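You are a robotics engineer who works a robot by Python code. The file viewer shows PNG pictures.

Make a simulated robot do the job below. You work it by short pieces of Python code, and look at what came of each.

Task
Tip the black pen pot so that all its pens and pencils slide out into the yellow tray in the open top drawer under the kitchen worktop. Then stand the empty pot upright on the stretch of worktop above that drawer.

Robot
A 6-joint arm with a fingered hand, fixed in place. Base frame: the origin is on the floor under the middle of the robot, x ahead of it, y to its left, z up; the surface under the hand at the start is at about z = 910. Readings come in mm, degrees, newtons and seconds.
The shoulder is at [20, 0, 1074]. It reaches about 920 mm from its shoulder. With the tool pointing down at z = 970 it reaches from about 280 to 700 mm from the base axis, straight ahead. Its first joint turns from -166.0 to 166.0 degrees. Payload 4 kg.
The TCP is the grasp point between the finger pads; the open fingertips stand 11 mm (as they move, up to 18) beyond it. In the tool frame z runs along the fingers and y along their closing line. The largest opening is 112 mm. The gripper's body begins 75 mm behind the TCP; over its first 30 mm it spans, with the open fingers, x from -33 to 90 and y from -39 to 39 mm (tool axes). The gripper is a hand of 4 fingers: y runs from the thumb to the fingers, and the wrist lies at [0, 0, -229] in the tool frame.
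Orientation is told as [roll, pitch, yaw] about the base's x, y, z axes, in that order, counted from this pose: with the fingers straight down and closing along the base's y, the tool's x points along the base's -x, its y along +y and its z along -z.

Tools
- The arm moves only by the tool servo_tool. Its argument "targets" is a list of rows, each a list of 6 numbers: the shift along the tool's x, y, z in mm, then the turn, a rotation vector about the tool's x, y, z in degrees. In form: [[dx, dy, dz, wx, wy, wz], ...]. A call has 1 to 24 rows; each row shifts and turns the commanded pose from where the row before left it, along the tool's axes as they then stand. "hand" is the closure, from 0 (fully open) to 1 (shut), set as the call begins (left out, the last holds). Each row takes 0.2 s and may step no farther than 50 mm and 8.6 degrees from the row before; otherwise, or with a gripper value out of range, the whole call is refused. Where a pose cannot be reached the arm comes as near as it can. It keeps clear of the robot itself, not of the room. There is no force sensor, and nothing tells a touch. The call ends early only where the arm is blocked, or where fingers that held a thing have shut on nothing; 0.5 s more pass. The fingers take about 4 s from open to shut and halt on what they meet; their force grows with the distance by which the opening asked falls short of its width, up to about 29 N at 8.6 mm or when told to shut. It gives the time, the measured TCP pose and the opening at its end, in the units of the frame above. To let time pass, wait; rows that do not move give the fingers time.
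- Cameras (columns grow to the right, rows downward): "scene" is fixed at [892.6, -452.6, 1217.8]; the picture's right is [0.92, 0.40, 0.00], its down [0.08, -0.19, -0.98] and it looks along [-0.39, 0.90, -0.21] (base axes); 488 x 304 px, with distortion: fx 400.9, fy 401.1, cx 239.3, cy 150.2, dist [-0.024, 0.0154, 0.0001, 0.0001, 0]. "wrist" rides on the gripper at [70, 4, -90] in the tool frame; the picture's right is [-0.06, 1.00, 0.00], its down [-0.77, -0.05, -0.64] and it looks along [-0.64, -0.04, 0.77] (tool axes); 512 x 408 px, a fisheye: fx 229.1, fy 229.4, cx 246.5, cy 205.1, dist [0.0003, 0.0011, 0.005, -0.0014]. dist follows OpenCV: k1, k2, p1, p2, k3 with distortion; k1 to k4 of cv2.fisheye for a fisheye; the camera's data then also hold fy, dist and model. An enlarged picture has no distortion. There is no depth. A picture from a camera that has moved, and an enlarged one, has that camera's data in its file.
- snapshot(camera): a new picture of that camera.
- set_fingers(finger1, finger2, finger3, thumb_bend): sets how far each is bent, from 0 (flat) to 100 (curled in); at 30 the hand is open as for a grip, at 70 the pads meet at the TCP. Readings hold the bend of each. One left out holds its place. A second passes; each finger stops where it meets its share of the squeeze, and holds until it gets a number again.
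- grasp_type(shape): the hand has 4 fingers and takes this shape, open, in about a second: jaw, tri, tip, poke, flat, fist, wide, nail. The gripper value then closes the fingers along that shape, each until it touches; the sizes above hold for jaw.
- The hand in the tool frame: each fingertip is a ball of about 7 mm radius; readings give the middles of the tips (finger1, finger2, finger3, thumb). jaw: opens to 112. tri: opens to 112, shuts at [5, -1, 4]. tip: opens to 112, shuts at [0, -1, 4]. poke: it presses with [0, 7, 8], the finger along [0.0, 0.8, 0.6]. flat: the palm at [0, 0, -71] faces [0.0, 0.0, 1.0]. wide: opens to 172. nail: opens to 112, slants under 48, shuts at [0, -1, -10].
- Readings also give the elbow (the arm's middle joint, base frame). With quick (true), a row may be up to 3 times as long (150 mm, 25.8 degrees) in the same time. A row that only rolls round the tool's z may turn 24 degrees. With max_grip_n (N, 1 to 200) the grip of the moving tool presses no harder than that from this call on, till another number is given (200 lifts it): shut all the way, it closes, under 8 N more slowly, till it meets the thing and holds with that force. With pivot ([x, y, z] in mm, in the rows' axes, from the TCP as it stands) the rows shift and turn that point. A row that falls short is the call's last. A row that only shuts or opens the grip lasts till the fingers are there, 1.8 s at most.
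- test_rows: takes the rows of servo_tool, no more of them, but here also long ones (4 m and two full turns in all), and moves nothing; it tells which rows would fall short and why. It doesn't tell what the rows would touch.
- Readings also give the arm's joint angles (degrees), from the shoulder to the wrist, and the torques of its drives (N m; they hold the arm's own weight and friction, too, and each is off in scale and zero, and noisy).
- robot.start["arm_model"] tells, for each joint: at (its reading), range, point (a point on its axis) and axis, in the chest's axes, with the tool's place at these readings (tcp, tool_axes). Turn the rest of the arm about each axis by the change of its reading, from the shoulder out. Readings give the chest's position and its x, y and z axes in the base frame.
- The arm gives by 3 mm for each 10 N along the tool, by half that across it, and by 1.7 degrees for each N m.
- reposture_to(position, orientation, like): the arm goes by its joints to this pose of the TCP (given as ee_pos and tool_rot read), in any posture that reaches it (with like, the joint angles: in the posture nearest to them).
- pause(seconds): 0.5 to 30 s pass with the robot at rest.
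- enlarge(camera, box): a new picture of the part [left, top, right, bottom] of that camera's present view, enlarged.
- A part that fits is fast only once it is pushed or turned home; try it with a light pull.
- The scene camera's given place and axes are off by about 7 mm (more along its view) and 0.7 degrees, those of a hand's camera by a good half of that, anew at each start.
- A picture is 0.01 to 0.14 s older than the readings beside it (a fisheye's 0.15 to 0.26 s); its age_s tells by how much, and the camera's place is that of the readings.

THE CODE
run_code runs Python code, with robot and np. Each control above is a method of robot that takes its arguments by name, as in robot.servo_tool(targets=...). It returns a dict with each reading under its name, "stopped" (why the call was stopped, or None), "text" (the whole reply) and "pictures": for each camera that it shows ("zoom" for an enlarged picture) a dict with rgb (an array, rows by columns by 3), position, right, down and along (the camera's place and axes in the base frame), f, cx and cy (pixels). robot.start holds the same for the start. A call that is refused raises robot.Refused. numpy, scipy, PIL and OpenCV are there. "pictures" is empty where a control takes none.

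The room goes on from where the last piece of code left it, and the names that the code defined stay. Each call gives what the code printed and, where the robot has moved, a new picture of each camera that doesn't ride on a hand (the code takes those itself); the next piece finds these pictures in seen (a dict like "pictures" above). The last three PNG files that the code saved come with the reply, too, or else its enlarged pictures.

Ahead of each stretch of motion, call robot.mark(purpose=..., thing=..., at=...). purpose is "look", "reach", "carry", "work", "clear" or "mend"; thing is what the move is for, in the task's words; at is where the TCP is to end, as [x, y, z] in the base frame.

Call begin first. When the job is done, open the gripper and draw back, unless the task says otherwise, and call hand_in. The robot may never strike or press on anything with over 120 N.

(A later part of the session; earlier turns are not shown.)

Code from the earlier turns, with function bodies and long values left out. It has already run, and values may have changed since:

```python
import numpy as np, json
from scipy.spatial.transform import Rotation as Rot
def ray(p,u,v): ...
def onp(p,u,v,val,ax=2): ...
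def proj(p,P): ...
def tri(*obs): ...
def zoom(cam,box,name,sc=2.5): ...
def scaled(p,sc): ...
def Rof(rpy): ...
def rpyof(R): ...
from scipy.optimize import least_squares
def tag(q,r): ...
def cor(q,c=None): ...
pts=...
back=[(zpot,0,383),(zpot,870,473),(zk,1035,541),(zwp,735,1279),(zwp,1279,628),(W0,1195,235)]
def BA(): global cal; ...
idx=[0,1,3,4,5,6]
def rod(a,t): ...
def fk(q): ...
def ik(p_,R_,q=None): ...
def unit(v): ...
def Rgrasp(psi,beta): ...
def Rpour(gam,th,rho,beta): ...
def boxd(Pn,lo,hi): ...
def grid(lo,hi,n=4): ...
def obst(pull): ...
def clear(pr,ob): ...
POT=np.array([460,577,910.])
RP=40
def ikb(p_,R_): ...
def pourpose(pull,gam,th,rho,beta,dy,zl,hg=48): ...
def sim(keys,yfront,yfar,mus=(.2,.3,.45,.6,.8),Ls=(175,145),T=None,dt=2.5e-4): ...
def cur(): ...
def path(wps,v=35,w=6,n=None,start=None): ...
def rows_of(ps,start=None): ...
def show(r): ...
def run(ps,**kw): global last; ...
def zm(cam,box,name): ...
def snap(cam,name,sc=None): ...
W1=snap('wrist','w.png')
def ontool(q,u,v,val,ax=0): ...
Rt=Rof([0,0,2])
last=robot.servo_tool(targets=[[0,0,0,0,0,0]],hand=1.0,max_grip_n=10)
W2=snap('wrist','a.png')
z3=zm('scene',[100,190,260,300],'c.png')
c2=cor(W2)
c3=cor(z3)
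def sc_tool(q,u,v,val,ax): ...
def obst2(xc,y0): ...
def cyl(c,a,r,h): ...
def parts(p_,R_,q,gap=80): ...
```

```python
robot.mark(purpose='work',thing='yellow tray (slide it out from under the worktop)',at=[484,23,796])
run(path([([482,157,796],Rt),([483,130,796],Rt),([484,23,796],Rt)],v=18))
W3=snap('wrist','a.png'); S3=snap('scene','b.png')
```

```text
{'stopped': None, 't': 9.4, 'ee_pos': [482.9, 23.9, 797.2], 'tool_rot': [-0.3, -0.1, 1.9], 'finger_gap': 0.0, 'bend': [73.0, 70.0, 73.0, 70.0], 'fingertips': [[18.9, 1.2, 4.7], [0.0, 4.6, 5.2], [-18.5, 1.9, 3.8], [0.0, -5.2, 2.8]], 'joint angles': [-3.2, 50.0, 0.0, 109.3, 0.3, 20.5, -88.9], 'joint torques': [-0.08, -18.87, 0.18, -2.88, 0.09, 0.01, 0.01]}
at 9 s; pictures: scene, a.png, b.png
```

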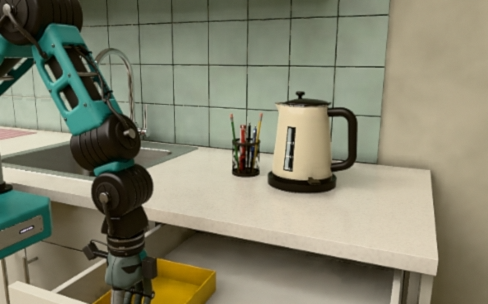

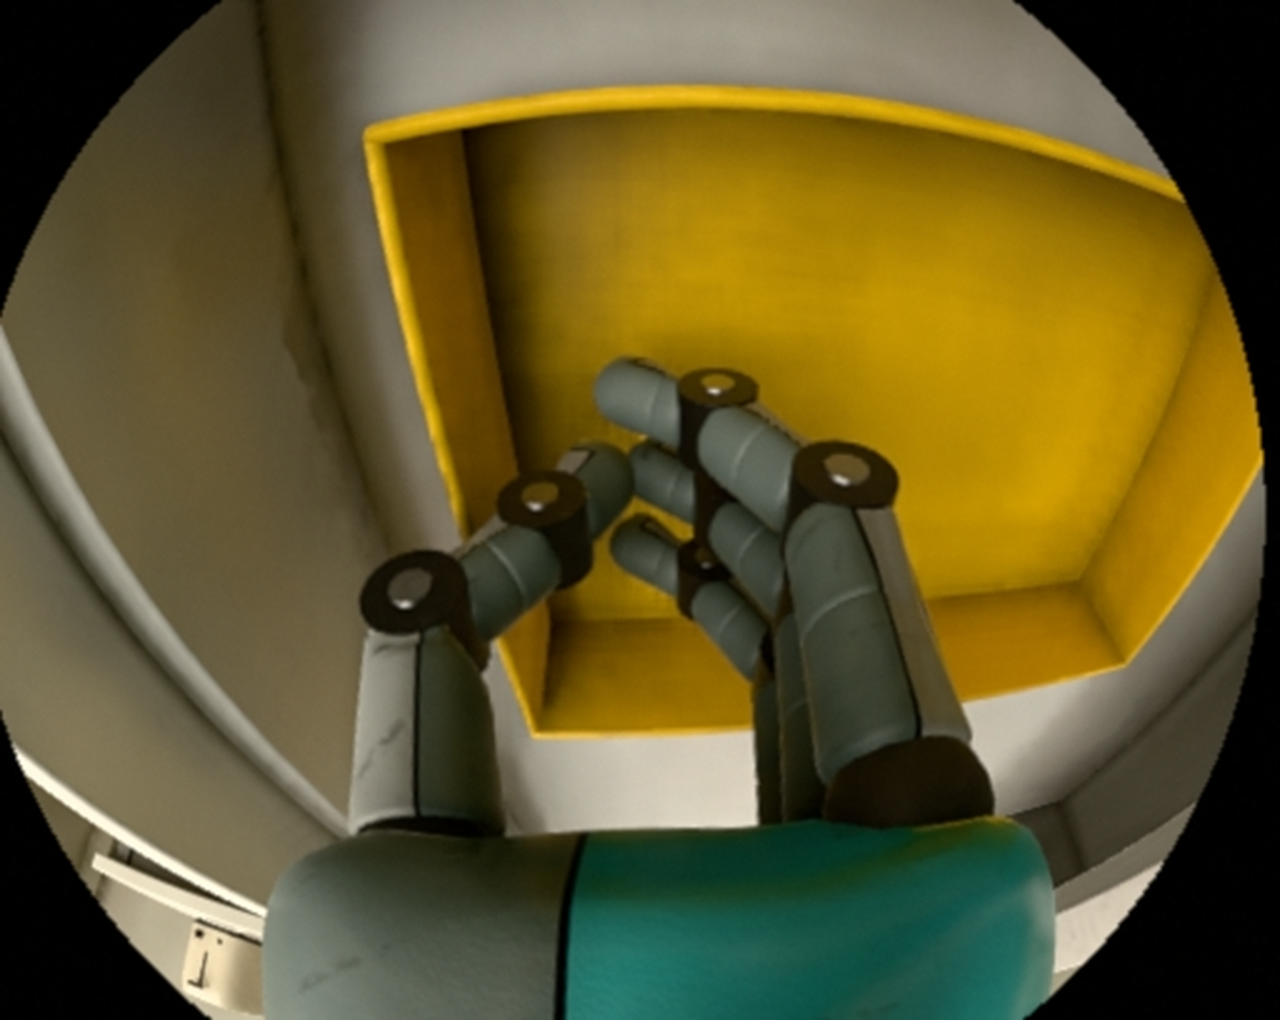

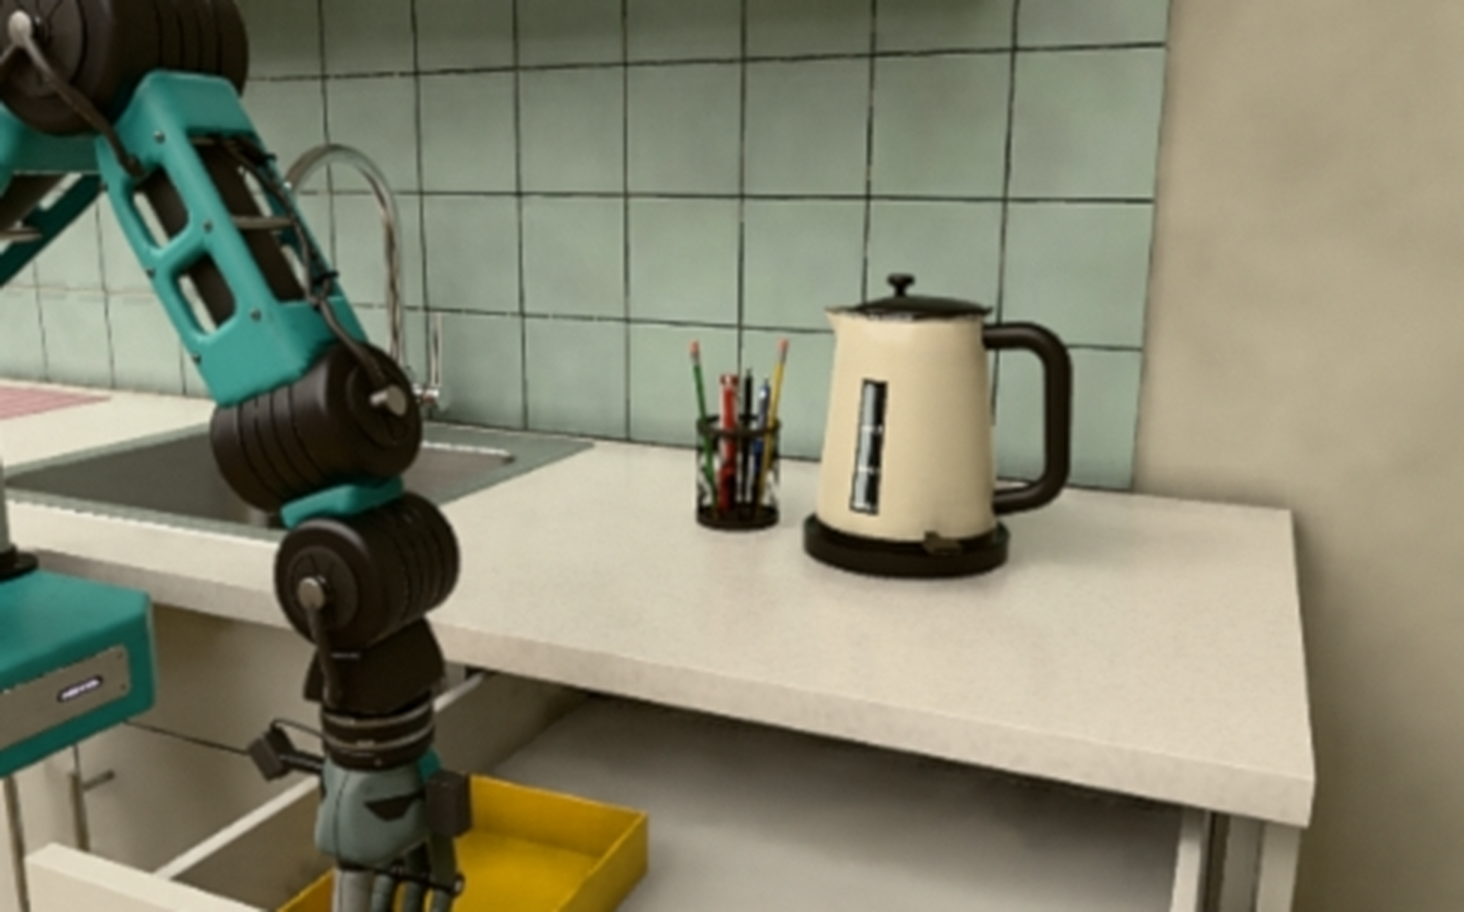

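```python
c=cor(W3); print([onp(c,*uv,810.5) for uv in[(363,130),(531,739),(1127,665)]],onp(cor(S3),648,812,810.5))
def qnow(): return np.array(last['joint angles'])[idx]
def check(ps,ob,gap=112,q=None,extra=None,every=1):
    q=qnow() if q is None else q; rows=np.array(rows_of(ps))
    for i,(p_,R_) in enumerate(ps):
        q,e,m=ik(p_,R_,q); pr=parts(p_,R_,q,gap(i) if callable(gap) else gap)
        s=''
        if extra: ex,s=extra(p_,R_); pr.update(ex)
        if i%every==0 or i==len(ps)-1: print(i,p_.round(),q.round(),round(e,1),round(m),'step',round(np.linalg.norm(rows[i,:3])),round(np.linalg.norm(rows[i,3:]),1),clear(pr,ob)[:2],s)
PSI,BETA=55,8
Rg=Rgrasp(PSI,BETA); ah=np.array([np.cos(np.radians(PSI)),np.sin(np.radians(PSI)),0])
pre=POT+[0,0,52]-Rg[:,2]*95+[0,0,5]
p0,Rc=cur(); rv=Rot.from_matrix(Rg@Rc.T).as_rotvec(); print(np.degrees(np.linalg.norm(rv)),unit(rv),pre)
n=24
pos=[a for a,b in path([([482,42,840],Rc),([465,140,955],Rc),([425,330,1010],Rc),([400,450,985],Rc),(pre,Rc)],n=n)]
sp=np.array([0,.3,.7]+[1]*19+[.8,.4]); f=np.cumsum(sp)/sp.sum()
ps=[(a,Rot.from_rotvec(rv*b).as_matrix()@Rc) for a,b in zip(pos,f)]
ob=obst2(481,-2); ob['pot']=([415,535,910],[502,620,1085]); ob['kettle']=([545,455,910],[800,640,1160])
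check(ps,ob,gap=lambda i:min(112,6*i))
```

```text
[array([409.17,  -7.47, 810.5 ]), array([562.28,  -3.46, 810.5 ]), array([555.1 , 210.61, 810.5 ])] [551.54 206.28 810.5 ]
140.78839514271985 [ 0.61  0.33 -0.72] [406.04 499.94 980.22]
0 [483.  26. 803.] [ -3.  49. 109.   0.  21. -89.] 0.0 38 step 7 0.0 [(5, 'fing', 'tf'), (15, 'fing', 'fr2')] 
1 [483.  33. 822.] [ -3.  47. 109.  -1.  24. -87.] 0.0 38 step 20 2.0 [(14, 'fing', 'tf'), (26, 'fing', 'fr2')] 
2 [482.  45. 845.] [ -3.  45. 108.  -5.  29. -82.] 0.0 39 step 26 4.6 [(34, 'fing', 'tf'), (44, 'fing', 'front')] 
3 [480.  58. 868.] [ -2.  43. 107. -10.  33. -76.] 0.0 40 step 27 6.6 [(57, 'fing', 'tf'), (59, 'fing', 'front')] 
4 [478.  74. 891.] [ -0.  41. 106. -16.  37. -68.] 0.0 41 step 28 6.6 [(80, 'fing', 'front'), (82, 'fing', 'tf')] 
5 [475.  91. 913.] [  1.  40. 105. -22.  39. -60.] 0.0 42 step 28 6.6 [(101, 'fing', 'tl'), (103, 'fing', 'front')] 
6 [471. 109. 932.] [  2.  38. 105. -29.  40. -51.] 0.0 42 step 27 6.6 [(88, 'fing', 'top'), (109, 'fing', 'side')] 
7 [467. 128. 948.] [  2.  38. 105. -35.  40. -43.] 0.0 42 step 25 6.6 [(77, 'fing', 'top'), (114, 'fing', 'side')] 
8 [463. 148. 959.] [  2.  38. 106. -40.  37. -35.] 0.0 41 step 23 6.6 [(72, 'fing', 'top'), (116, 'fing', 'side')] 
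9 [459. 170. 970.] [  2.  37. 107. -44.  34. -28.] 0.0 40 step 25 6.6 [(68, 'fing', 'top'), (119, 'fing', 'side')] 
10 [454. 194. 980.] [  1.  37. 109. -48.  30. -22.] 0.0 36 step 26 6.6 [(67, 'fing', 'top'), (122, 'fing', 'side')] 
11 [449. 219. 989.] [  0.  37. 111. -50.  25. -17.] 0.0 34 step 27 6.6 [(57, 'fing', 'top'), (125, 'fing', 'side')] 
12 [443. 245. 997.] [ -2.  36. 114. -52.  18. -12.] 0.0 32 step 28 6.6 [(57, 'fing', 'top'), (121, 'palm', 'top')] 
13 [ 438.  271. 1003.] [ -4.  36. 117. -54.  11.  -7.] 0.0 30 step 28 6.6 [(62, 'fing', 'top'), (108, 'palm', 'top')] 
14 [ 432.  297. 1008.] [ -6.  37. 120. -55.   4.  -4.] 0.0 27 step 27 6.6 [(66, 'fing', 'top'), (98, 'palm', 'top')] 
15 [ 427.  323. 1010.] [ -9.  37. 123. -56.  -4.  -0.] 0.0 24 step 26 6.6 [(69, 'fing', 'top'), (94, 'palm', 'top')] 
16 [ 421.  348. 1009.] [-12.  39. 125. -58. -14.   2.] 0.0 22 step 26 6.6 [(69, 'fing', 'top'), (89, 'palm', 'top')] 
17 [ 414.  373. 1004.] [-16.  41. 127. -59. -23.   5.] 0.0 20 step 26 6.6 [(65, 'fing', 'top'), (80, 'palm', 'top')] 
18 [407. 398. 997.] [-21.  44. 129. -61. -34.   6.] 0.0 18 step 27 6.6 [(61, 'fing', 'top'), (70, 'box', 'top')] 
19 [402. 423. 990.] [-26.  47. 129. -64. -44.   9.] 0.0 18 step 27 6.6 [(57, 'box', 'top'), (57, 'fing', 'top')] 
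20 [400. 448. 985.] [-31.  50. 128. -64. -54.  14.] 0.0 19 step 26 6.6 [(47, 'box', 'top'), (54, 'palm', 'top')] 
21 [402. 474. 982.] [-36.  52. 125. -58. -62.  26.] 0.0 22 step 26 6.6 [(40, 'box', 'top'), (49, 'fing', 'top')] 
22 [405. 493. 981.] [-42.  51. 122. -43. -68.  45.] 0.0 25 step 20 5.3 [(35, 'box', 'top'), (44, 'fing', 'top')] 
23 [406. 500. 980.] [-45.  50. 121. -30. -71.  60.] 0.0 26 step 7 2.7 [(33, 'box', 'top'), (42, 'fing', 'top')]
at 9 s; pictures: none, as the robot has not moved
```

```python
t=robot.test_rows(targets=rows_of(ps))['text']; print(t)
if t.startswith('every row'):
    robot.mark(purpose='reach',thing='black pen pot',at=[466,585,962])
    run(ps,hand=0.0)
    W4=snap('wrist','a.png'); S4=snap('scene','b.png'); z5=zm('scene',[180,105,300,195],'c.png')
```

```text
every row is in reach
fingertips at the last pose, as now bent (base frame): [[412.0, 505.0, 999.0], [414.0, 502.0, 980.0], [409.0, 501.0, 961.0], [404.0, 507.0, 980.0]]
{'stopped': None, 't': 14.8, 'ee_pos': [407.5, 500.4, 980.0], 'tool_rot': [0.8, 82.0, -124.3], 'finger_gap': 112.0, 'bend': [30.0, 30.0, 30.0, 30.0], 'fingertips': [[18.9, 63.1, 3.8], [-0.7, 63.1, 3.5], [-19.1, 62.7, 3.8], [0.7, -64.3, 2.5]], 'joint angles': [-45.4, 50.2, 0.0, 120.7, -29.5, -70.4, 60.5], 'joint torques': [-0.68, -19.2, 0.22, -2.52, -0.45, -0.56, 0.05]}
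at 15 s; pictures: scene, a.png, b.png, c.png
```

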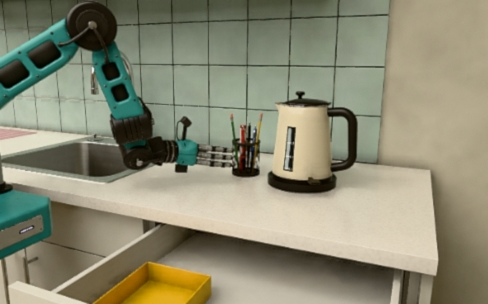

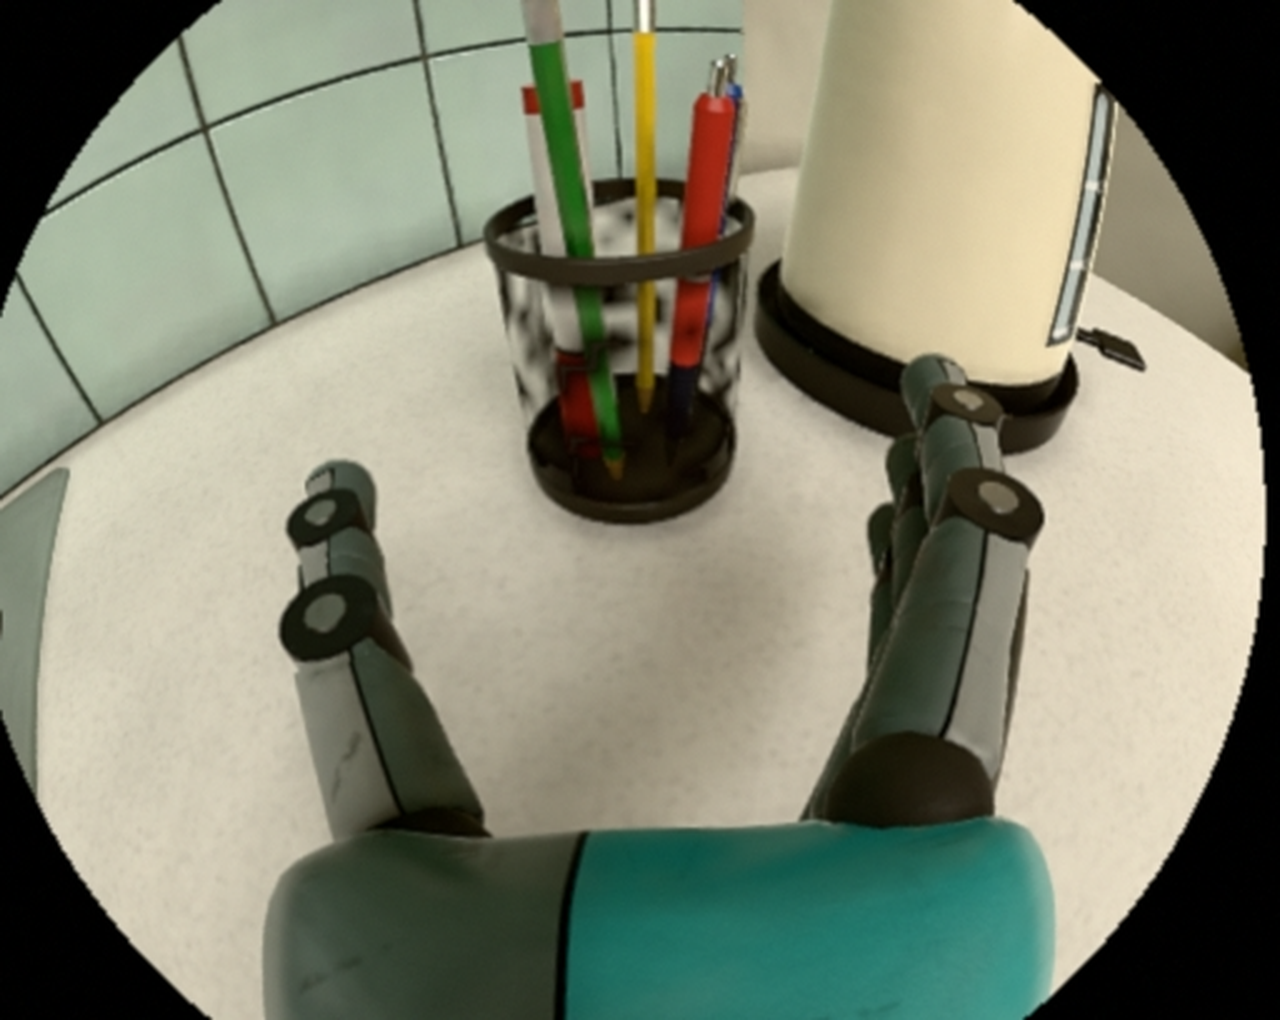

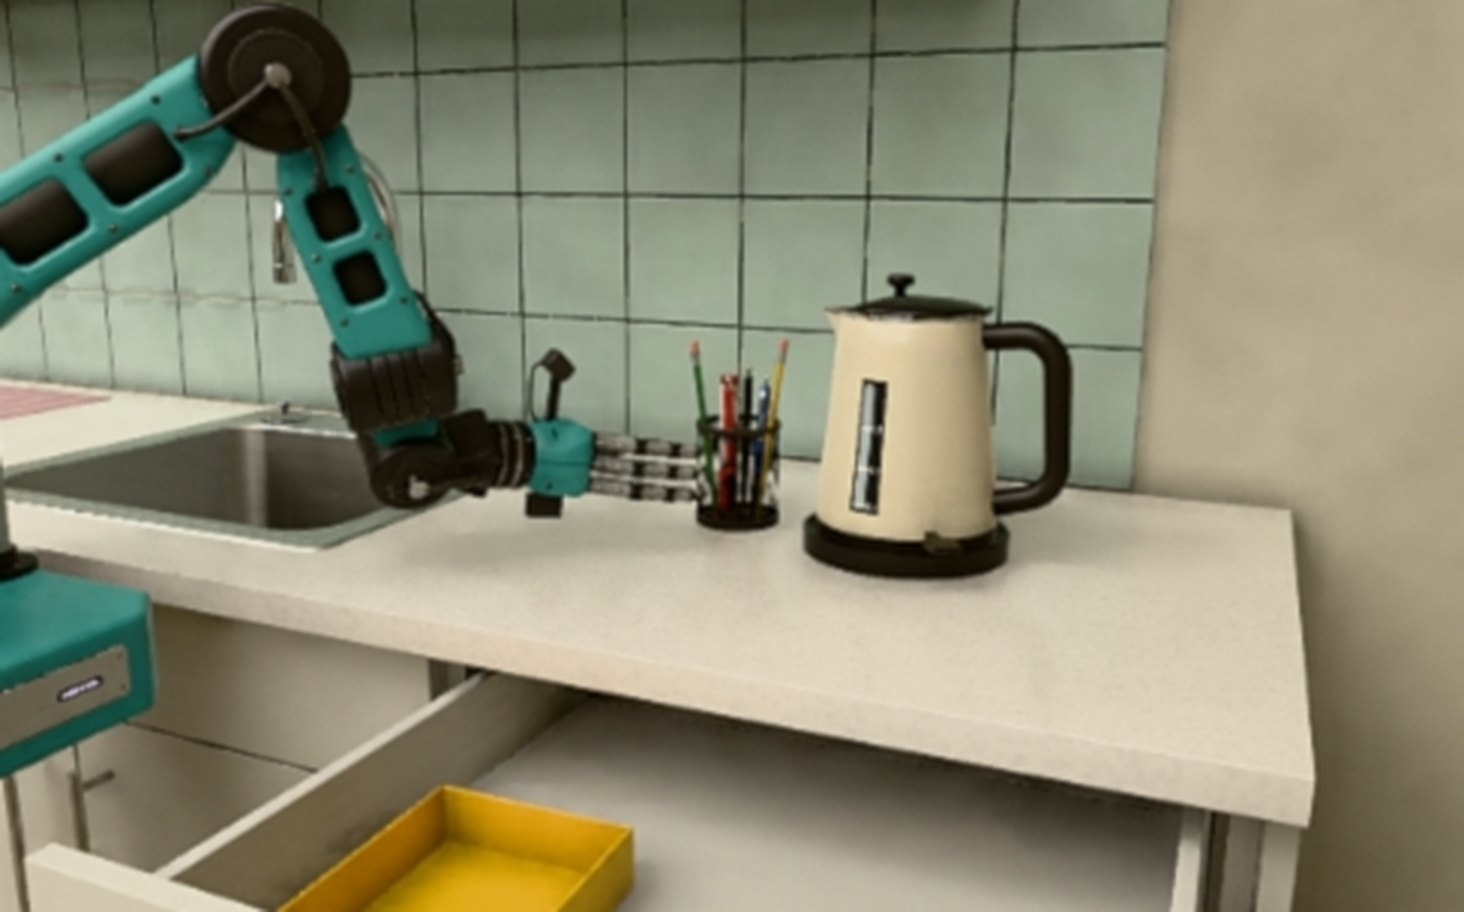

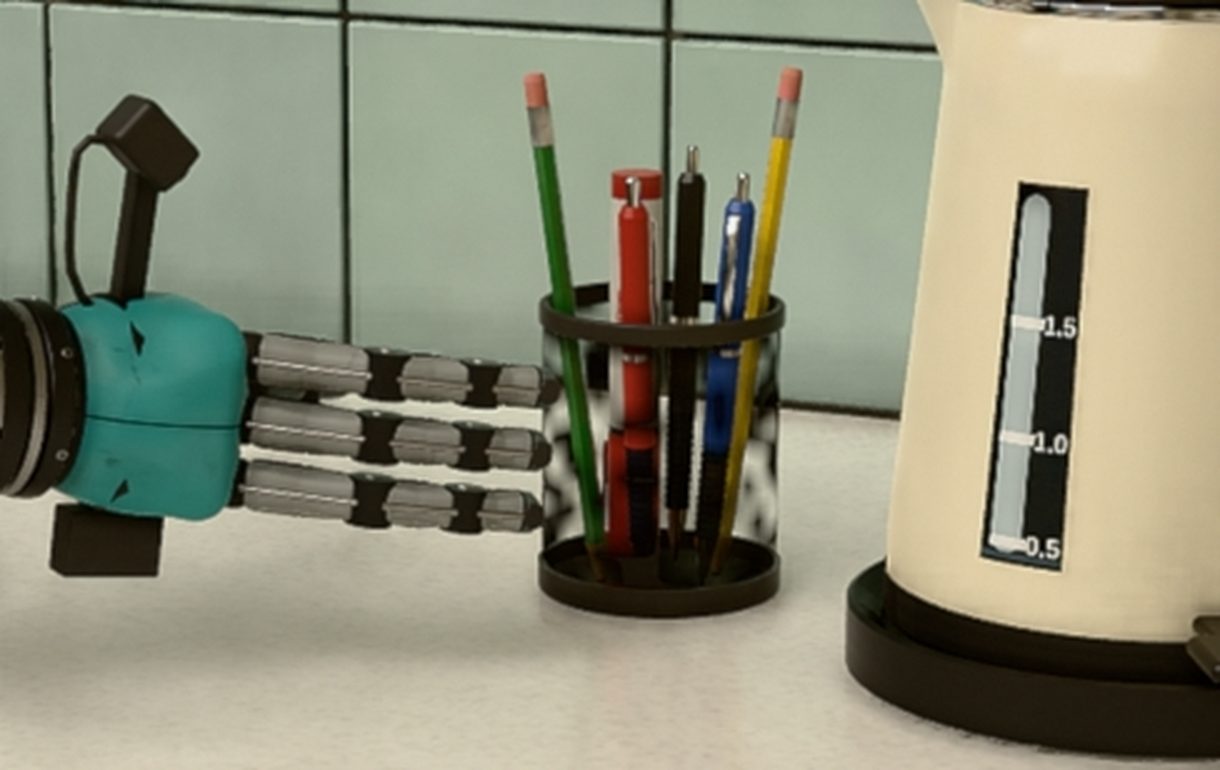

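```python
pts['red'].append((W4,719,61)); pts['blue'].append((W4,730,56))
pts['FL'].append((W1,597,106)); pts['FR'].append((W1,636,570))
back+=[(W4,102,423),(W4,273,325),(W4,460,247)]
P=BA()
c=cor(W4); s=cor(z5)
def circ(c0,r,z): t=np.linspace(0,2*np.pi,720); return np.c_[c0[0]+r*np.cos(t),c0[1]+r*np.sin(t),np.full(720,z)]
def res(v):
    r=[]
    for q,z,rad,uvs in((c,v[4],v[2],[(632,523),(570,508),(700,503)]),(c,v[3],v[5],[(484,232),(755,218),(620,179),(610,259),(520,200),(530,253),(700,249)]),(s,v[4],v[2],[(660,617),(539,585),(780,587)]),(s,v[3],v[5],[(540,303),(786,305),(660,324),(600,284)])):
        pr=proj(q,circ(v[:2],rad,z))
        r+=[np.linalg.norm(pr-uv,axis=1).min() for uv in uvs]
    return np.array(r)
f=least_squares(res,[460,577,40,1006,910,40],diff_step=None,x_scale=1); print(f.x,f.fun)
print('tray',onp(cor(S4),443,785,810.5),onp(cor(S4),634,825,810.5),onp(cor(S4),283,909,810.5))
print('box',[sc_tool(z5,*uv,30,1).round() for uv in[(51,575),(157,577)]],'cam',[sc_tool(z5,*uv,4,1).round() for uv in[(135,95),(199,153),(96,133)]])
```

```text
cost 11.54728992844139 cal [ 0.53 -2.86  3.76  0.02 -0.57  0.46 -3.32 -2.54 -3.23  0.22  0.04 -0.11] edge [230.36 850.03   0.   910.34] [0.79 2.82 0.   1.13]
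green [ 426.93  551.82 1083.28] [1.08 1.18 0.87]
yellow [ 495.72  605.02 1083.04] [1.3  1.32 0.9 ]
black [ 457.49  612.4  1054.34] [1.25 1.42 0.96]
red [ 466.56  540.62 1053.67] [1.13 0.99 0.77]
blue [ 494.81  565.45 1053.84] [1.23 1.07 0.8 ]
FL [387.75 167.36 811.04] [0.78 0.71 1.52]
FR [536.4  173.21 810.41] [1.19 0.74 1.39]
wc [952.17 231.14 909.74] [2.48 3.65 2.3 ]
dl1 [332.95 -80.1  875.72] [2.25 1.85 2.15]
dl2 [332.24 -64.69 874.86] [2.21 1.85 2.15]
[ 460.83  578.31   41.81 1005.49  908.02   41.62] [3.87 1.59 1.64 1.99 0.58 2.14 0.99 1.84 1.07 1.85 6.14 4.51 0.38 3.29 0.95 6.37 1.13]
tray [406.29 177.85 810.5 ] [553.72 185.93 810.5 ] [412.58  15.38 810.5 ]
box [array([ -47.,   30., -131.]), array([-48.,  30., -97.])] cam [array([  94.,    4., -109.]), array([ 78.,   4., -86.]), array([  81.,    4., -120.])]
at 15 s; pictures: none, as the robot has not moved
```

```python
POT=np.array([461.5,577,910.]); H=97
pg=POT+[0,0,52]+ah*12
run(path([(pg,Rg)],v=20))
last=robot.servo_tool(targets=[[0,0,0,0,0,0]],hand=1.0,max_grip_n=20); show(last)
W5=snap('wrist','a.png'); z6=zm('scene',[180,105,300,195],'c.png')
```

```text
{'stopped': None, 't': 16.8, 'ee_pos': [468.0, 587.5, 963.1], 'tool_rot': [0.9, 81.9, -124.1], 'finger_gap': 112.0, 'bend': [30.0, 30.0, 30.0, 30.0], 'fingertips': [[18.9, 63.1, 3.8], [-0.7, 63.1, 3.5], [-19.1, 62.7, 3.8], [0.7, -64.3, 2.5]], 'joint angles': [-50.4, 57.8, 0.0, 96.5, -8.0, -56.0, 82.6], 'joint torques': [-0.22, -21.85, 0.21, -4.14, -0.1, -0.78, 0.03]}
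{'stopped': None, 't': 19.8, 'ee_pos': [468.0, 587.3, 963.3], 'tool_rot': [1.2, 81.9, -123.9], 'finger_gap': 66.0, 'bend': [48.0, 47.0, 46.0, 46.0], 'fingertips': [[19.1, 38.2, 4.9], [-0.5, 38.8, 3.1], [-18.9, 41.6, 4.0], [-0.6, -40.8, 2.6]], 'joint angles': [-50.4, 57.8, 0.0, 96.6, -8.0, -56.0, 82.6], 'joint torques': [-0.01, -21.76, 0.16, -4.41, -0.29, -0.68, -0.01]}
at 20 s; pictures: scene, a.png, c.png
```

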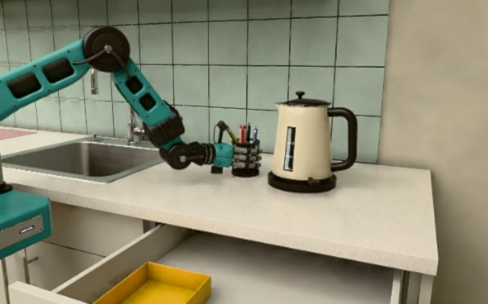

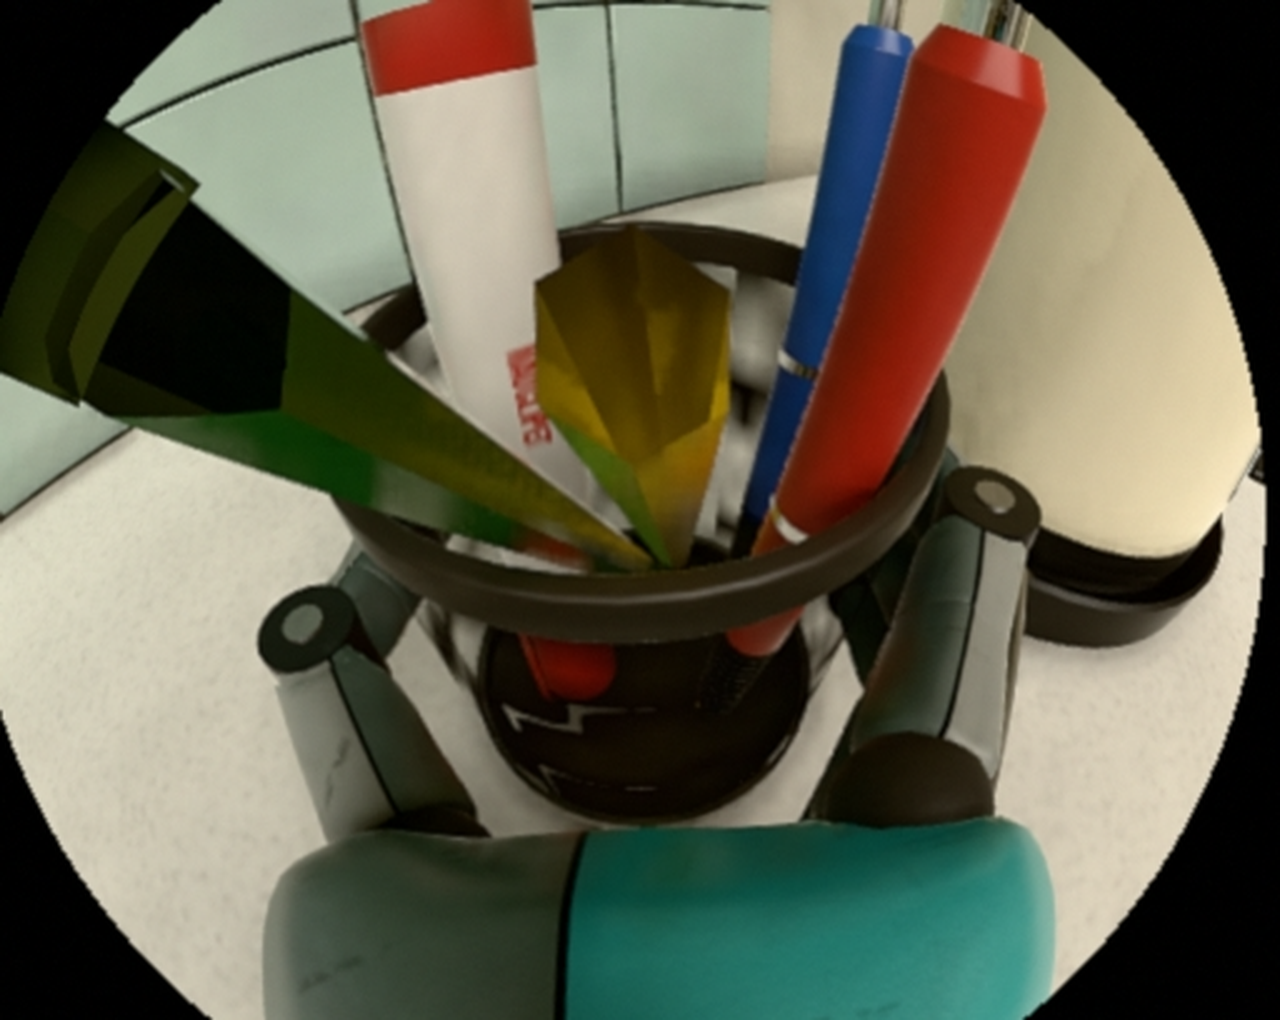

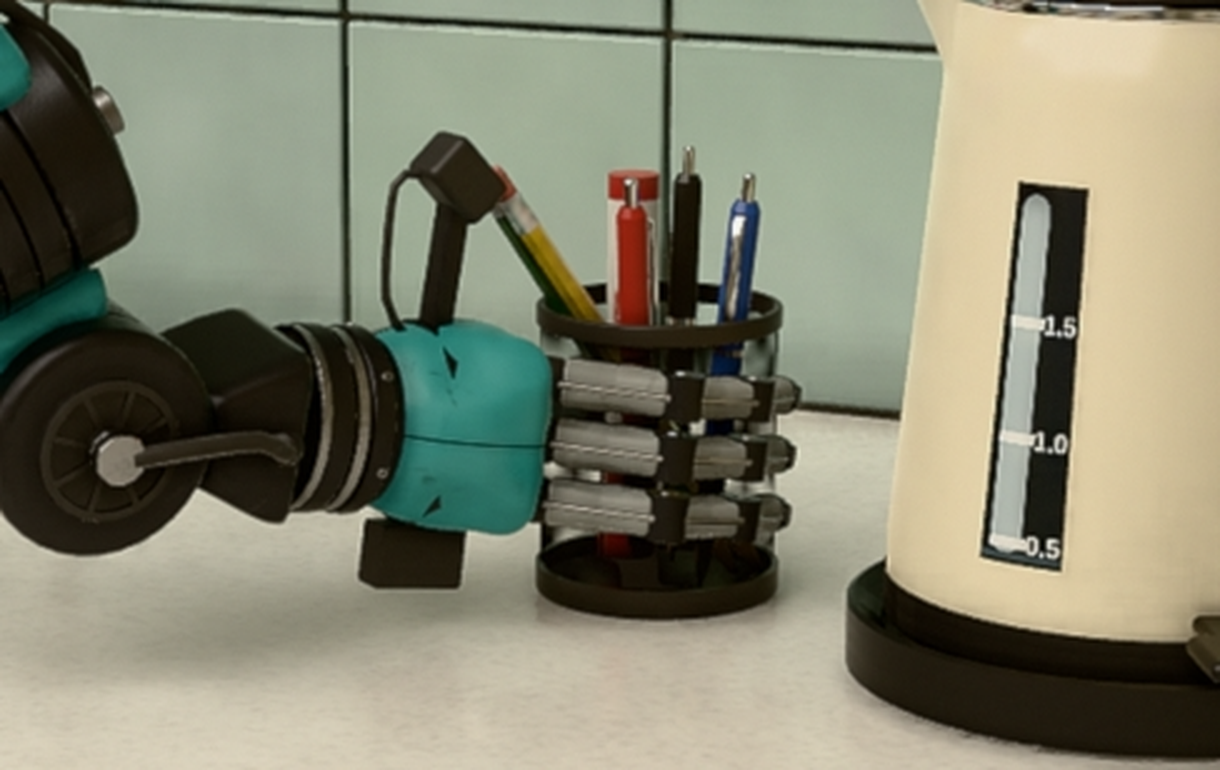

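```python
z7=zm('scene',[210,112,262,152],'c.png')
pG,RG_=cur()
c=cor(W5); s=cor(z6)
def res(v):
    r=[]
    for q,z,rad,uvs in((c,v[4],v[2],[(650,823),(478,680),(810,670)]),(c,v[3],v[5],[(640,222),(640,574),(375,305),(945,385),(480,555),(850,520)]),(s,v[4],v[2],[(658,617),(537,587),(777,589)]),(s,v[3],v[5],[(538,303),(783,305),(660,324),(600,284)])):
        pr=proj(q,circ(v[:2],rad,z)); r+=[np.linalg.norm(pr-uv,axis=1).min() for uv in uvs]
    return np.array(r)
f=least_squares(res,[460,577,41,1006,910,41]); print(f.x,f.fun)
print('box',tri((cor(z3),668,347),(dict(cor(z6)),463,588))[1])
```

```text
[ 461.22  574.93   42.7  1006.16  912.41   41.58] [0.38 1.52 0.1  4.87 1.6  2.07 0.81 2.54 0.97 3.33 3.29 0.59 4.13 0.53 6.29 0.68]
box [0.0, 0.0]
at 20 s; pictures: c.png
```

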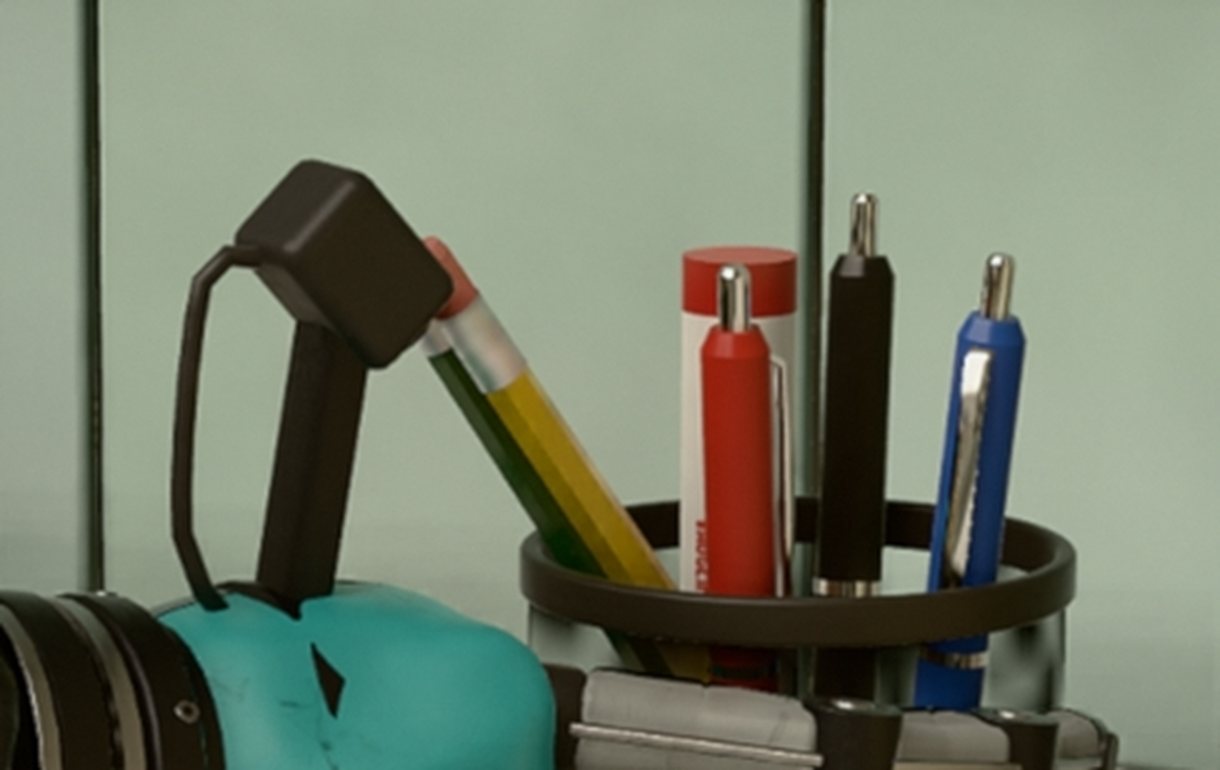

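```python
POT=np.array([461,576,910.]); RP=41
Bt=RG_.T@(POT-pG); ut=RG_.T@[0,0,1.]; print(Bt,ut)
potpts=cyl(Bt+ut*H/2,ut,42,H/2)
TF=np.array([480.2,179.]); td=np.array([np.cos(np.radians(92.7)),np.sin(np.radians(92.7))])
def lippose(lip,gam,th,rho):
    R_,u,n,a=Rpour(gam,th,rho,BETA); return np.array(lip,float)+n*RP-R_@(Bt+ut*H),R_
def traypose(dy,zl,gam,th,rho,side=0):
    xy=TF-td*dy+side*np.array([td[1],-td[0]]); return lippose([*xy,zl],gam,th,rho)
def potx(p_,R_):
    u=R_@ut; m=p_+R_@(Bt+ut*H); n=unit(np.array([0,0,1])-u*u[2]+1e-9)
    return {'pot':(potpts@R_.T+p_,0)},'lip %s th %d'%((m-n*RP).round(),-np.degrees(np.arcsin(np.clip(u[2],-1,1))))
ob=obst2(485,-30); ob['kettle']=([545,455,910],[800,640,1160]); ob['top']=([-900,229,877],[950,860,910]); ob['side']=([345,-60,750],[375,440,843])
wp=[(pG+[-4,-15,35],Rg),lippose([480,420,1055],98,-80,55),lippose([495,230,1020],98,-58,60),lippose([488,115,935],98,-38,60),traypose(103,862,97,-20,58)]
carry=path(wp,n=24); check(carry,ob,gap=68,extra=potx)
pour=path([traypose(108,832,97,0,58),traypose(100,820,97,20,56),traypose(98,820,97,35,55),traypose(115,826,97,45,58),traypose(170,845,97,52,62)],v=12,w=5,start=carry[-1])
q=qnow()
for a,b in carry:q=ik(a,b,q)[0]
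check(pour,ob,gap=68,extra=potx,q=q)
print(robot.test_rows(targets=rows_of(carry))['text'])
```

```text
[-54.64   0.61  -5.63] [ 0.99  0.   -0.14]
0 [467. 585. 972.] [-50.  56.  98.  -8. -56.  83.] 0.0 49 step 9 0.0 [(8, 'pot', 'top'), (25, 'box', 'top')] lip [ 475.  536. 1015.] th -89
1 [464. 576. 995.] [-50.  53. 100.  -9. -55.  82.] 0.0 47 step 25 0.1 [(31, 'pot', 'top'), (34, 'fing', 'kettle')] lip [ 473.  527. 1038.] th -89
2 [ 465.  558. 1003.] [-47.  51. 104. -14. -55.  77.] 0.0 43 step 20 0.5 [(34, 'fing', 'kettle'), (40, 'pot', 'top')] lip [ 494.  566. 1047.] th -89
3 [ 468.  533. 1008.] [-43.  49. 107. -23. -55.  68.] 0.0 40 step 26 1.2 [(30, 'fing', 'kettle'), (41, 'pot', 'kettle')] lip [ 462.  563. 1051.] th -89
4 [ 473.  502. 1012.] [-38.  48. 111. -34. -53.  57.] 0.0 36 step 32 1.9 [(24, 'fing', 'kettle'), (36, 'pot', 'kettle')] lip [ 464.  533. 1054.] th -87
5 [ 479.  468. 1015.] [-32.  47. 114. -43. -50.  46.] 0.0 33 step 35 2.4 [(18, 'fing', 'kettle'), (30, 'pot', 'kettle')] lip [ 469.  500. 1056.] th -86
6 [ 485.  433. 1016.] [-26.  46. 116. -50. -45.  38.] 0.0 31 step 35 2.7 [(31, 'fing', 'kettle'), (31, 'pot', 'kettle')] lip [ 474.  466. 1056.] th -83
7 [ 490.  399. 1017.] [-21.  45. 119. -54. -39.  32.] 0.0 28 step 34 2.9 [(46, 'pot', 'kettle'), (50, 'pot', 'top')] lip [ 479.  434. 1056.] th -81
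8 [ 494.  368. 1017.] [-16.  43. 120. -55. -33.  28.] 0.0 27 step 31 3.0 [(49, 'pot', 'top'), (66, 'pot', 'kettle')] lip [ 482.  405. 1054.] th -78
9 [ 497.  337. 1016.] [-12.  42. 121. -56. -28.  25.] 0.0 26 step 31 3.1 [(47, 'pot', 'top'), (83, 'fing', 'top')] lip [ 485.  375. 1051.] th -75
10 [ 500.  306. 1014.] [ -8.  40. 122. -55. -23.  22.] 0.0 25 step 31 3.2 [(44, 'pot', 'top'), (83, 'fing', 'top')] lip [ 488.  346. 1047.] th -72
11 [ 503.  275. 1011.] [ -4.  39. 122. -54. -18.  20.] 0.0 25 step 31 3.4 [(41, 'pot', 'top'), (81, 'fing', 'top')] lip [ 491.  317. 1042.] th -69
12 [ 505.  244. 1008.] [ -1.  38. 123. -53. -13.  17.] 0.0 24 step 31 3.5 [(37, 'pot', 'top'), (78, 'fing', 'top')] lip [ 493.  288. 1036.] th -65
13 [ 507.  214. 1003.] [  3.  37. 123. -51.  -9.  15.] 0.0 24 step 30 3.7 [(35, 'pot', 'top'), (73, 'fing', 'top')] lip [ 495.  259. 1029.] th -62
14 [507. 185. 999.] [  5.  35. 123. -49.  -5.  13.] 0.0 24 step 29 3.9 [(54, 'pot', 'top'), (72, 'fing', 'top')] lip [ 495.  232. 1021.] th -58
15 [507. 156. 990.] [  8.  35. 123. -47.  -2.  10.] 0.0 24 step 31 4.1 [(77, 'pot', 'top'), (79, 'fing', 'top')] lip [ 494.  204. 1009.] th -54
16 [506. 125. 976.] [ 11.  35. 124. -44.  -1.   5.] 0.0 23 step 34 4.3 [(93, 'pot', 'top'), (95, 'fing', 'top')] lip [493. 174. 991.] th -50
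17 [504.  97. 958.] [ 13.  35. 124. -41.  -1.   1.] 0.0 23 step 34 4.5 [(99, 'pot', 'tr'), (100, 'pot', 'top')] lip [491. 147. 969.] th -45
18 [502.  74. 940.] [ 14.  36. 125. -37.  -2.  -3.] 0.0 22 step 30 4.7 [(85, 'pot', 'tr'), (86, 'pot', 'front')] lip [489. 124. 947.] th -40
19 [501.  57. 924.] [ 13.  36. 127. -33.  -5.  -6.] 0.0 20 step 23 5.0 [(65, 'pot', 'front'), (73, 'pot', 'tr')] lip [488. 108. 926.] th -35
20 [499.  44. 908.] [ 12.  37. 128. -28.  -8.  -7.] 0.0 19 step 21 5.2 [(47, 'pot', 'front'), (54, 'pot', 'fr2')] lip [486.  95. 905.] th -30
21 [498.  33. 891.] [ 10.  38. 130. -23. -13.  -8.] 0.0 17 step 20 5.3 [(32, 'pot', 'front'), (36, 'pot', 'fr2')] lip [486.  84. 884.] th -25
22 [498.  27. 879.] [  8.  39. 131. -19. -17.  -8.] 0.0 16 step 14 4.0 [(24, 'pot', 'front'), (25, 'pot', 'fr2')] lip [485.  78. 867.] th -21
23 [498.  26. 875.] [  7.  39. 131. -17. -18.  -8.] 0.0 16 step 4 1.3 [(21, 'pot', 'tf'), (22, 'pot', 'fr2')] lip [485.  76. 862.] th -20
0 [498.  26. 873.] [  6.  39. 131. -16. -19.  -7.] 0.0 16 step 569 71.7 [(20, 'pot', 'tf'), (22, 'pot', 'fr2')] lip [485.  76. 860.] th -18
1 [497.  26. 870.] [  4.  39. 131. -11. -20.  -5.] 0.0 16 step 4 3.6 [(18, 'pot', 'tf'), (21, 'pot', 'fr2')] lip [485.  75. 853.] th -15
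2 [497.  27. 865.] [ -1.  39. 132.  -4. -22.  -2.] 0.0 15 step 4 4.9 [(16, 'pot', 'tf'), (20, 'pot', 'fr2')] lip [485.  74. 845.] th -10
3 [497.  28. 862.] [ -5.  40. 132.   2. -23.   2.] 0.0 15 step 3 4.9 [(17, 'pot', 'tf'), (19, 'pot', 'fr2')] lip [485.  73. 838.] th -5
4 [497.  28. 861.] [ -9.  40. 132.   9. -24.   6.] 0.0 15 step 2 4.9 [(18, 'pot', 'fr2'), (19, 'pot', 'tf')] lip [485.  71. 832.] th 0
5 [497.  31. 861.] [-14.  41. 132.  17. -24.  10.] 0.0 15 step 2 4.9 [(20, 'pot', 'fr2'), (24, 'pot', 'tf')] lip [485.  71. 829.] th 4
6 [496.  36. 862.] [-18.  43. 132.  24. -23.  15.] 0.0 15 step 5 4.9 [(24, 'pot', 'fr2'), (29, 'pot', 'tf')] lip [485.  73. 826.] th 9
7 [496.  42. 862.] [-23.  44. 131.  31. -22.  19.] 0.0 16 step 6 4.9 [(29, 'pot', 'fr2'), (35, 'pot', 'tf')] lip [485.  76. 823.] th 13
8 [495.  48. 862.] [-27.  47. 131.  37. -20.  23.] 0.0 16 step 6 4.9 [(35, 'pot', 'fr2'), (42, 'pot', 'tf')] lip [485.  79. 820.] th 18
9 [495.  53. 863.] [-31.  49. 130.  43. -18.  26.] 0.0 17 step 6 4.8 [(41, 'pot', 'fr2'), (45, 'fing', 'tl')] lip [485.  81. 819.] th 23
10 [495.  59. 866.] [-35.  51. 129.  48. -16.  28.] 0.0 18 step 6 4.8 [(37, 'cam', 'top'), (44, 'pot', 'tl')] lip [485.  83. 819.] th 28
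11 [494.  63. 868.] [-37.  53. 128.  52. -12.  28.] 0.0 19 step 5 4.9 [(31, 'cam', 'top'), (43, 'cam', 'tb')] lip [485.  82. 820.] th 33
12 [494.  62. 871.] [-39.  55. 126.  56.  -9.  27.] 0.0 21 step 3 5.2 [(30, 'cam', 'top'), (38, 'cam', 'tb')] lip [485.  77. 821.] th 38
13 [493.  57. 876.] [-40.  57. 124.  59.  -5.  25.] 0.0 23 step 6 5.0 [(32, 'j5', 'top'), (34, 'cam', 'top')] lip [485.  68. 824.] th 42
14 [493.  51. 880.] [-41.  58. 123.  61.  -2.  23.] 0.0 23 step 7 3.7 [(29, 'j5', 'top'), (39, 'cam', 'tb')] lip [486.  60. 828.] th 46
15 [493.  43. 884.] [-40.  58. 122.  63.  -1.  22.] 0.0 21 step 9 2.3 [(30, 'j5', 'top'), (40, 'cam', 'tl')] lip [486.  50. 832.] th 48
16 [493.  33. 888.] [-39.  58. 123.  63.  -1.  21.] 0.0 21 step 11 1.4 [(34, 'j5', 'top'), (43, 'cam', 'tl')] lip [487.  38. 836.] th 49
17 [494.  20. 893.] [-38.  57. 123.  64.  -1.  20.] 0.0 20 step 13 1.2 [(41, 'j5', 'top'), (43, 'pot', 'front')] lip [487.  25. 840.] th 50
18 [494.  10. 896.] [-37.  57. 124.  64.  -2.  19.] 0.0 20 step 11 1.0 [(36, 'pot', 'front'), (38, 'fing', 'front')] lip [488.  13. 844.] th 51
19 [494.   6. 897.] [-36.  57. 124.  65.  -2.  19.] 0.0 19 step 4 0.4 [(34, 'fing', 'front'), (35, 'pot', 'front')] lip [488.   9. 845.] th 51
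every row is in reach
fingertips at the last pose, as now bent (base frame): [[532.0, 43.0, 891.0], [534.0, 25.0, 887.0], [536.0, 6.0, 883.0], [464.0, 31.0, 848.0]]
at 20 s; pictures: scene
```

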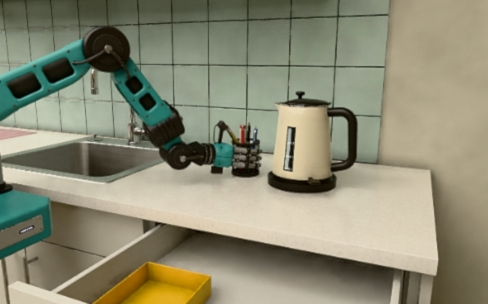

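```python
wp=[(pG+[-6,-22,28],Rg),lippose([452,420,1055],98,-80,55),lippose([485,230,1020],98,-58,60),lippose([488,125,945],98,-40,60),traypose(96,880,97,-26,58)]
carry=path(wp,n=24); check(carry,ob,gap=68,extra=potx,every=2)
t=robot.test_rows(targets=rows_of(carry))['text']; print(t)
if t.startswith('every row'):
    robot.mark(purpose='carry',thing='black pen pot',at=carry[-1][0].round().tolist())
    run(carry)
    W6=snap('wrist','a.png'); S6=snap('scene','b.png'); z8=zm('scene',[70,205,230,303],'c.png')
```

```text
0 [466. 583. 970.] [-50.  57.  98.  -8. -56.  82.] 0.0 49 step 8 0.0 [(7, 'pot', 'top'), (23, 'box', 'top')] lip [ 475.  534. 1014.] th -89
2 [462. 549. 997.] [-47.  51. 105. -16. -57.  75.] 0.0 42 step 23 0.4 [(34, 'pot', 'top'), (36, 'fing', 'kettle')] lip [ 493.  554. 1041.] th -89
4 [ 462.  494. 1009.] [-38.  48. 114. -36. -56.  54.] 0.0 33 step 29 1.8 [(36, 'fing', 'kettle'), (44, 'pot', 'top')] lip [ 453.  525. 1051.] th -87
6 [ 463.  433. 1015.] [-27.  45. 121. -51. -48.  35.] 0.0 26 step 31 2.6 [(46, 'fing', 'kettle'), (49, 'pot', 'top')] lip [ 452.  466. 1056.] th -84
8 [ 464.  374. 1017.] [-18.  42. 126. -57. -38.  24.] 0.0 21 step 29 2.9 [(49, 'pot', 'top'), (81, 'pot', 'kettle')] lip [ 453.  410. 1054.] th -79
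10 [ 473.  317. 1015.] [-10.  40. 127. -57. -27.  19.] 0.0 20 step 29 2.9 [(45, 'pot', 'top'), (83, 'fing', 'top')] lip [ 461.  356. 1048.] th -73
12 [ 485.  260. 1009.] [ -2.  37. 127. -54. -17.  16.] 0.0 20 step 29 3.2 [(39, 'pot', 'top'), (80, 'fing', 'top')] lip [ 473.  302. 1039.] th -67
14 [ 496.  204. 1002.] [  4.  35. 125. -51.  -9.  13.] 0.0 22 step 28 3.5 [(40, 'pot', 'top'), (71, 'fing', 'top')] lip [ 483.  249. 1026.] th -60
16 [499. 150. 988.] [  9.  34. 125. -46.  -3.   8.] 0.0 22 step 29 3.8 [(82, 'fing', 'top'), (82, 'pot', 'top')] lip [ 486.  198. 1005.] th -53
18 [501.  97. 957.] [ 12.  35. 125. -41.  -1.   1.] 0.0 22 step 30 4.3 [(99, 'pot', 'top'), (100, 'pot', 'tr')] lip [488. 147. 968.] th -45
20 [501.  59. 924.] [ 13.  36. 127. -33.  -5.  -5.] 0.0 20 step 24 4.8 [(67, 'pot', 'front'), (73, 'pot', 'tr')] lip [488. 110. 926.] th -35
22 [498.  35. 892.] [ 11.  38. 130. -25. -13.  -9.] 0.0 17 step 17 3.7 [(34, 'pot', 'front'), (38, 'pot', 'fr2')] lip [485.  86. 886.] th -27
23 [497.  32. 887.] [ 11.  38. 130. -24. -15.  -9.] 0.0 17 step 6 1.2 [(30, 'pot', 'front'), (33, 'pot', 'fr2')] lip [485.  83. 880.] th -26
every row is in reach
fingertips at the last pose, as now bent (base frame): [[532.0, 47.0, 905.0], [534.0, 29.0, 899.0], [537.0, 11.0, 894.0], [464.0, 39.0, 862.0]]
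{'stopped': None, 't': 25.0, 'ee_pos': [497.5, 31.7, 883.5], 'tool_rot': [30.0, 19.4, -87.5], 'finger_gap': 65.0, 'bend': [48.0, 47.0, 46.0, 46.0], 'fingertips': [[18.6, 37.0, 3.9], [-0.5, 38.8, 3.1], [-18.1, 40.1, 4.4], [-0.5, -41.4, 2.0]], 'joint angles': [11.2, 39.1, 0.0, 129.8, -24.3, -14.6, -9.2], 'joint torques': [-0.58, -17.16, 0.16, -3.05, -0.79, -0.4, 0.09]}
at 25 s; pictures: scene, a.png, b.png, c.png
```

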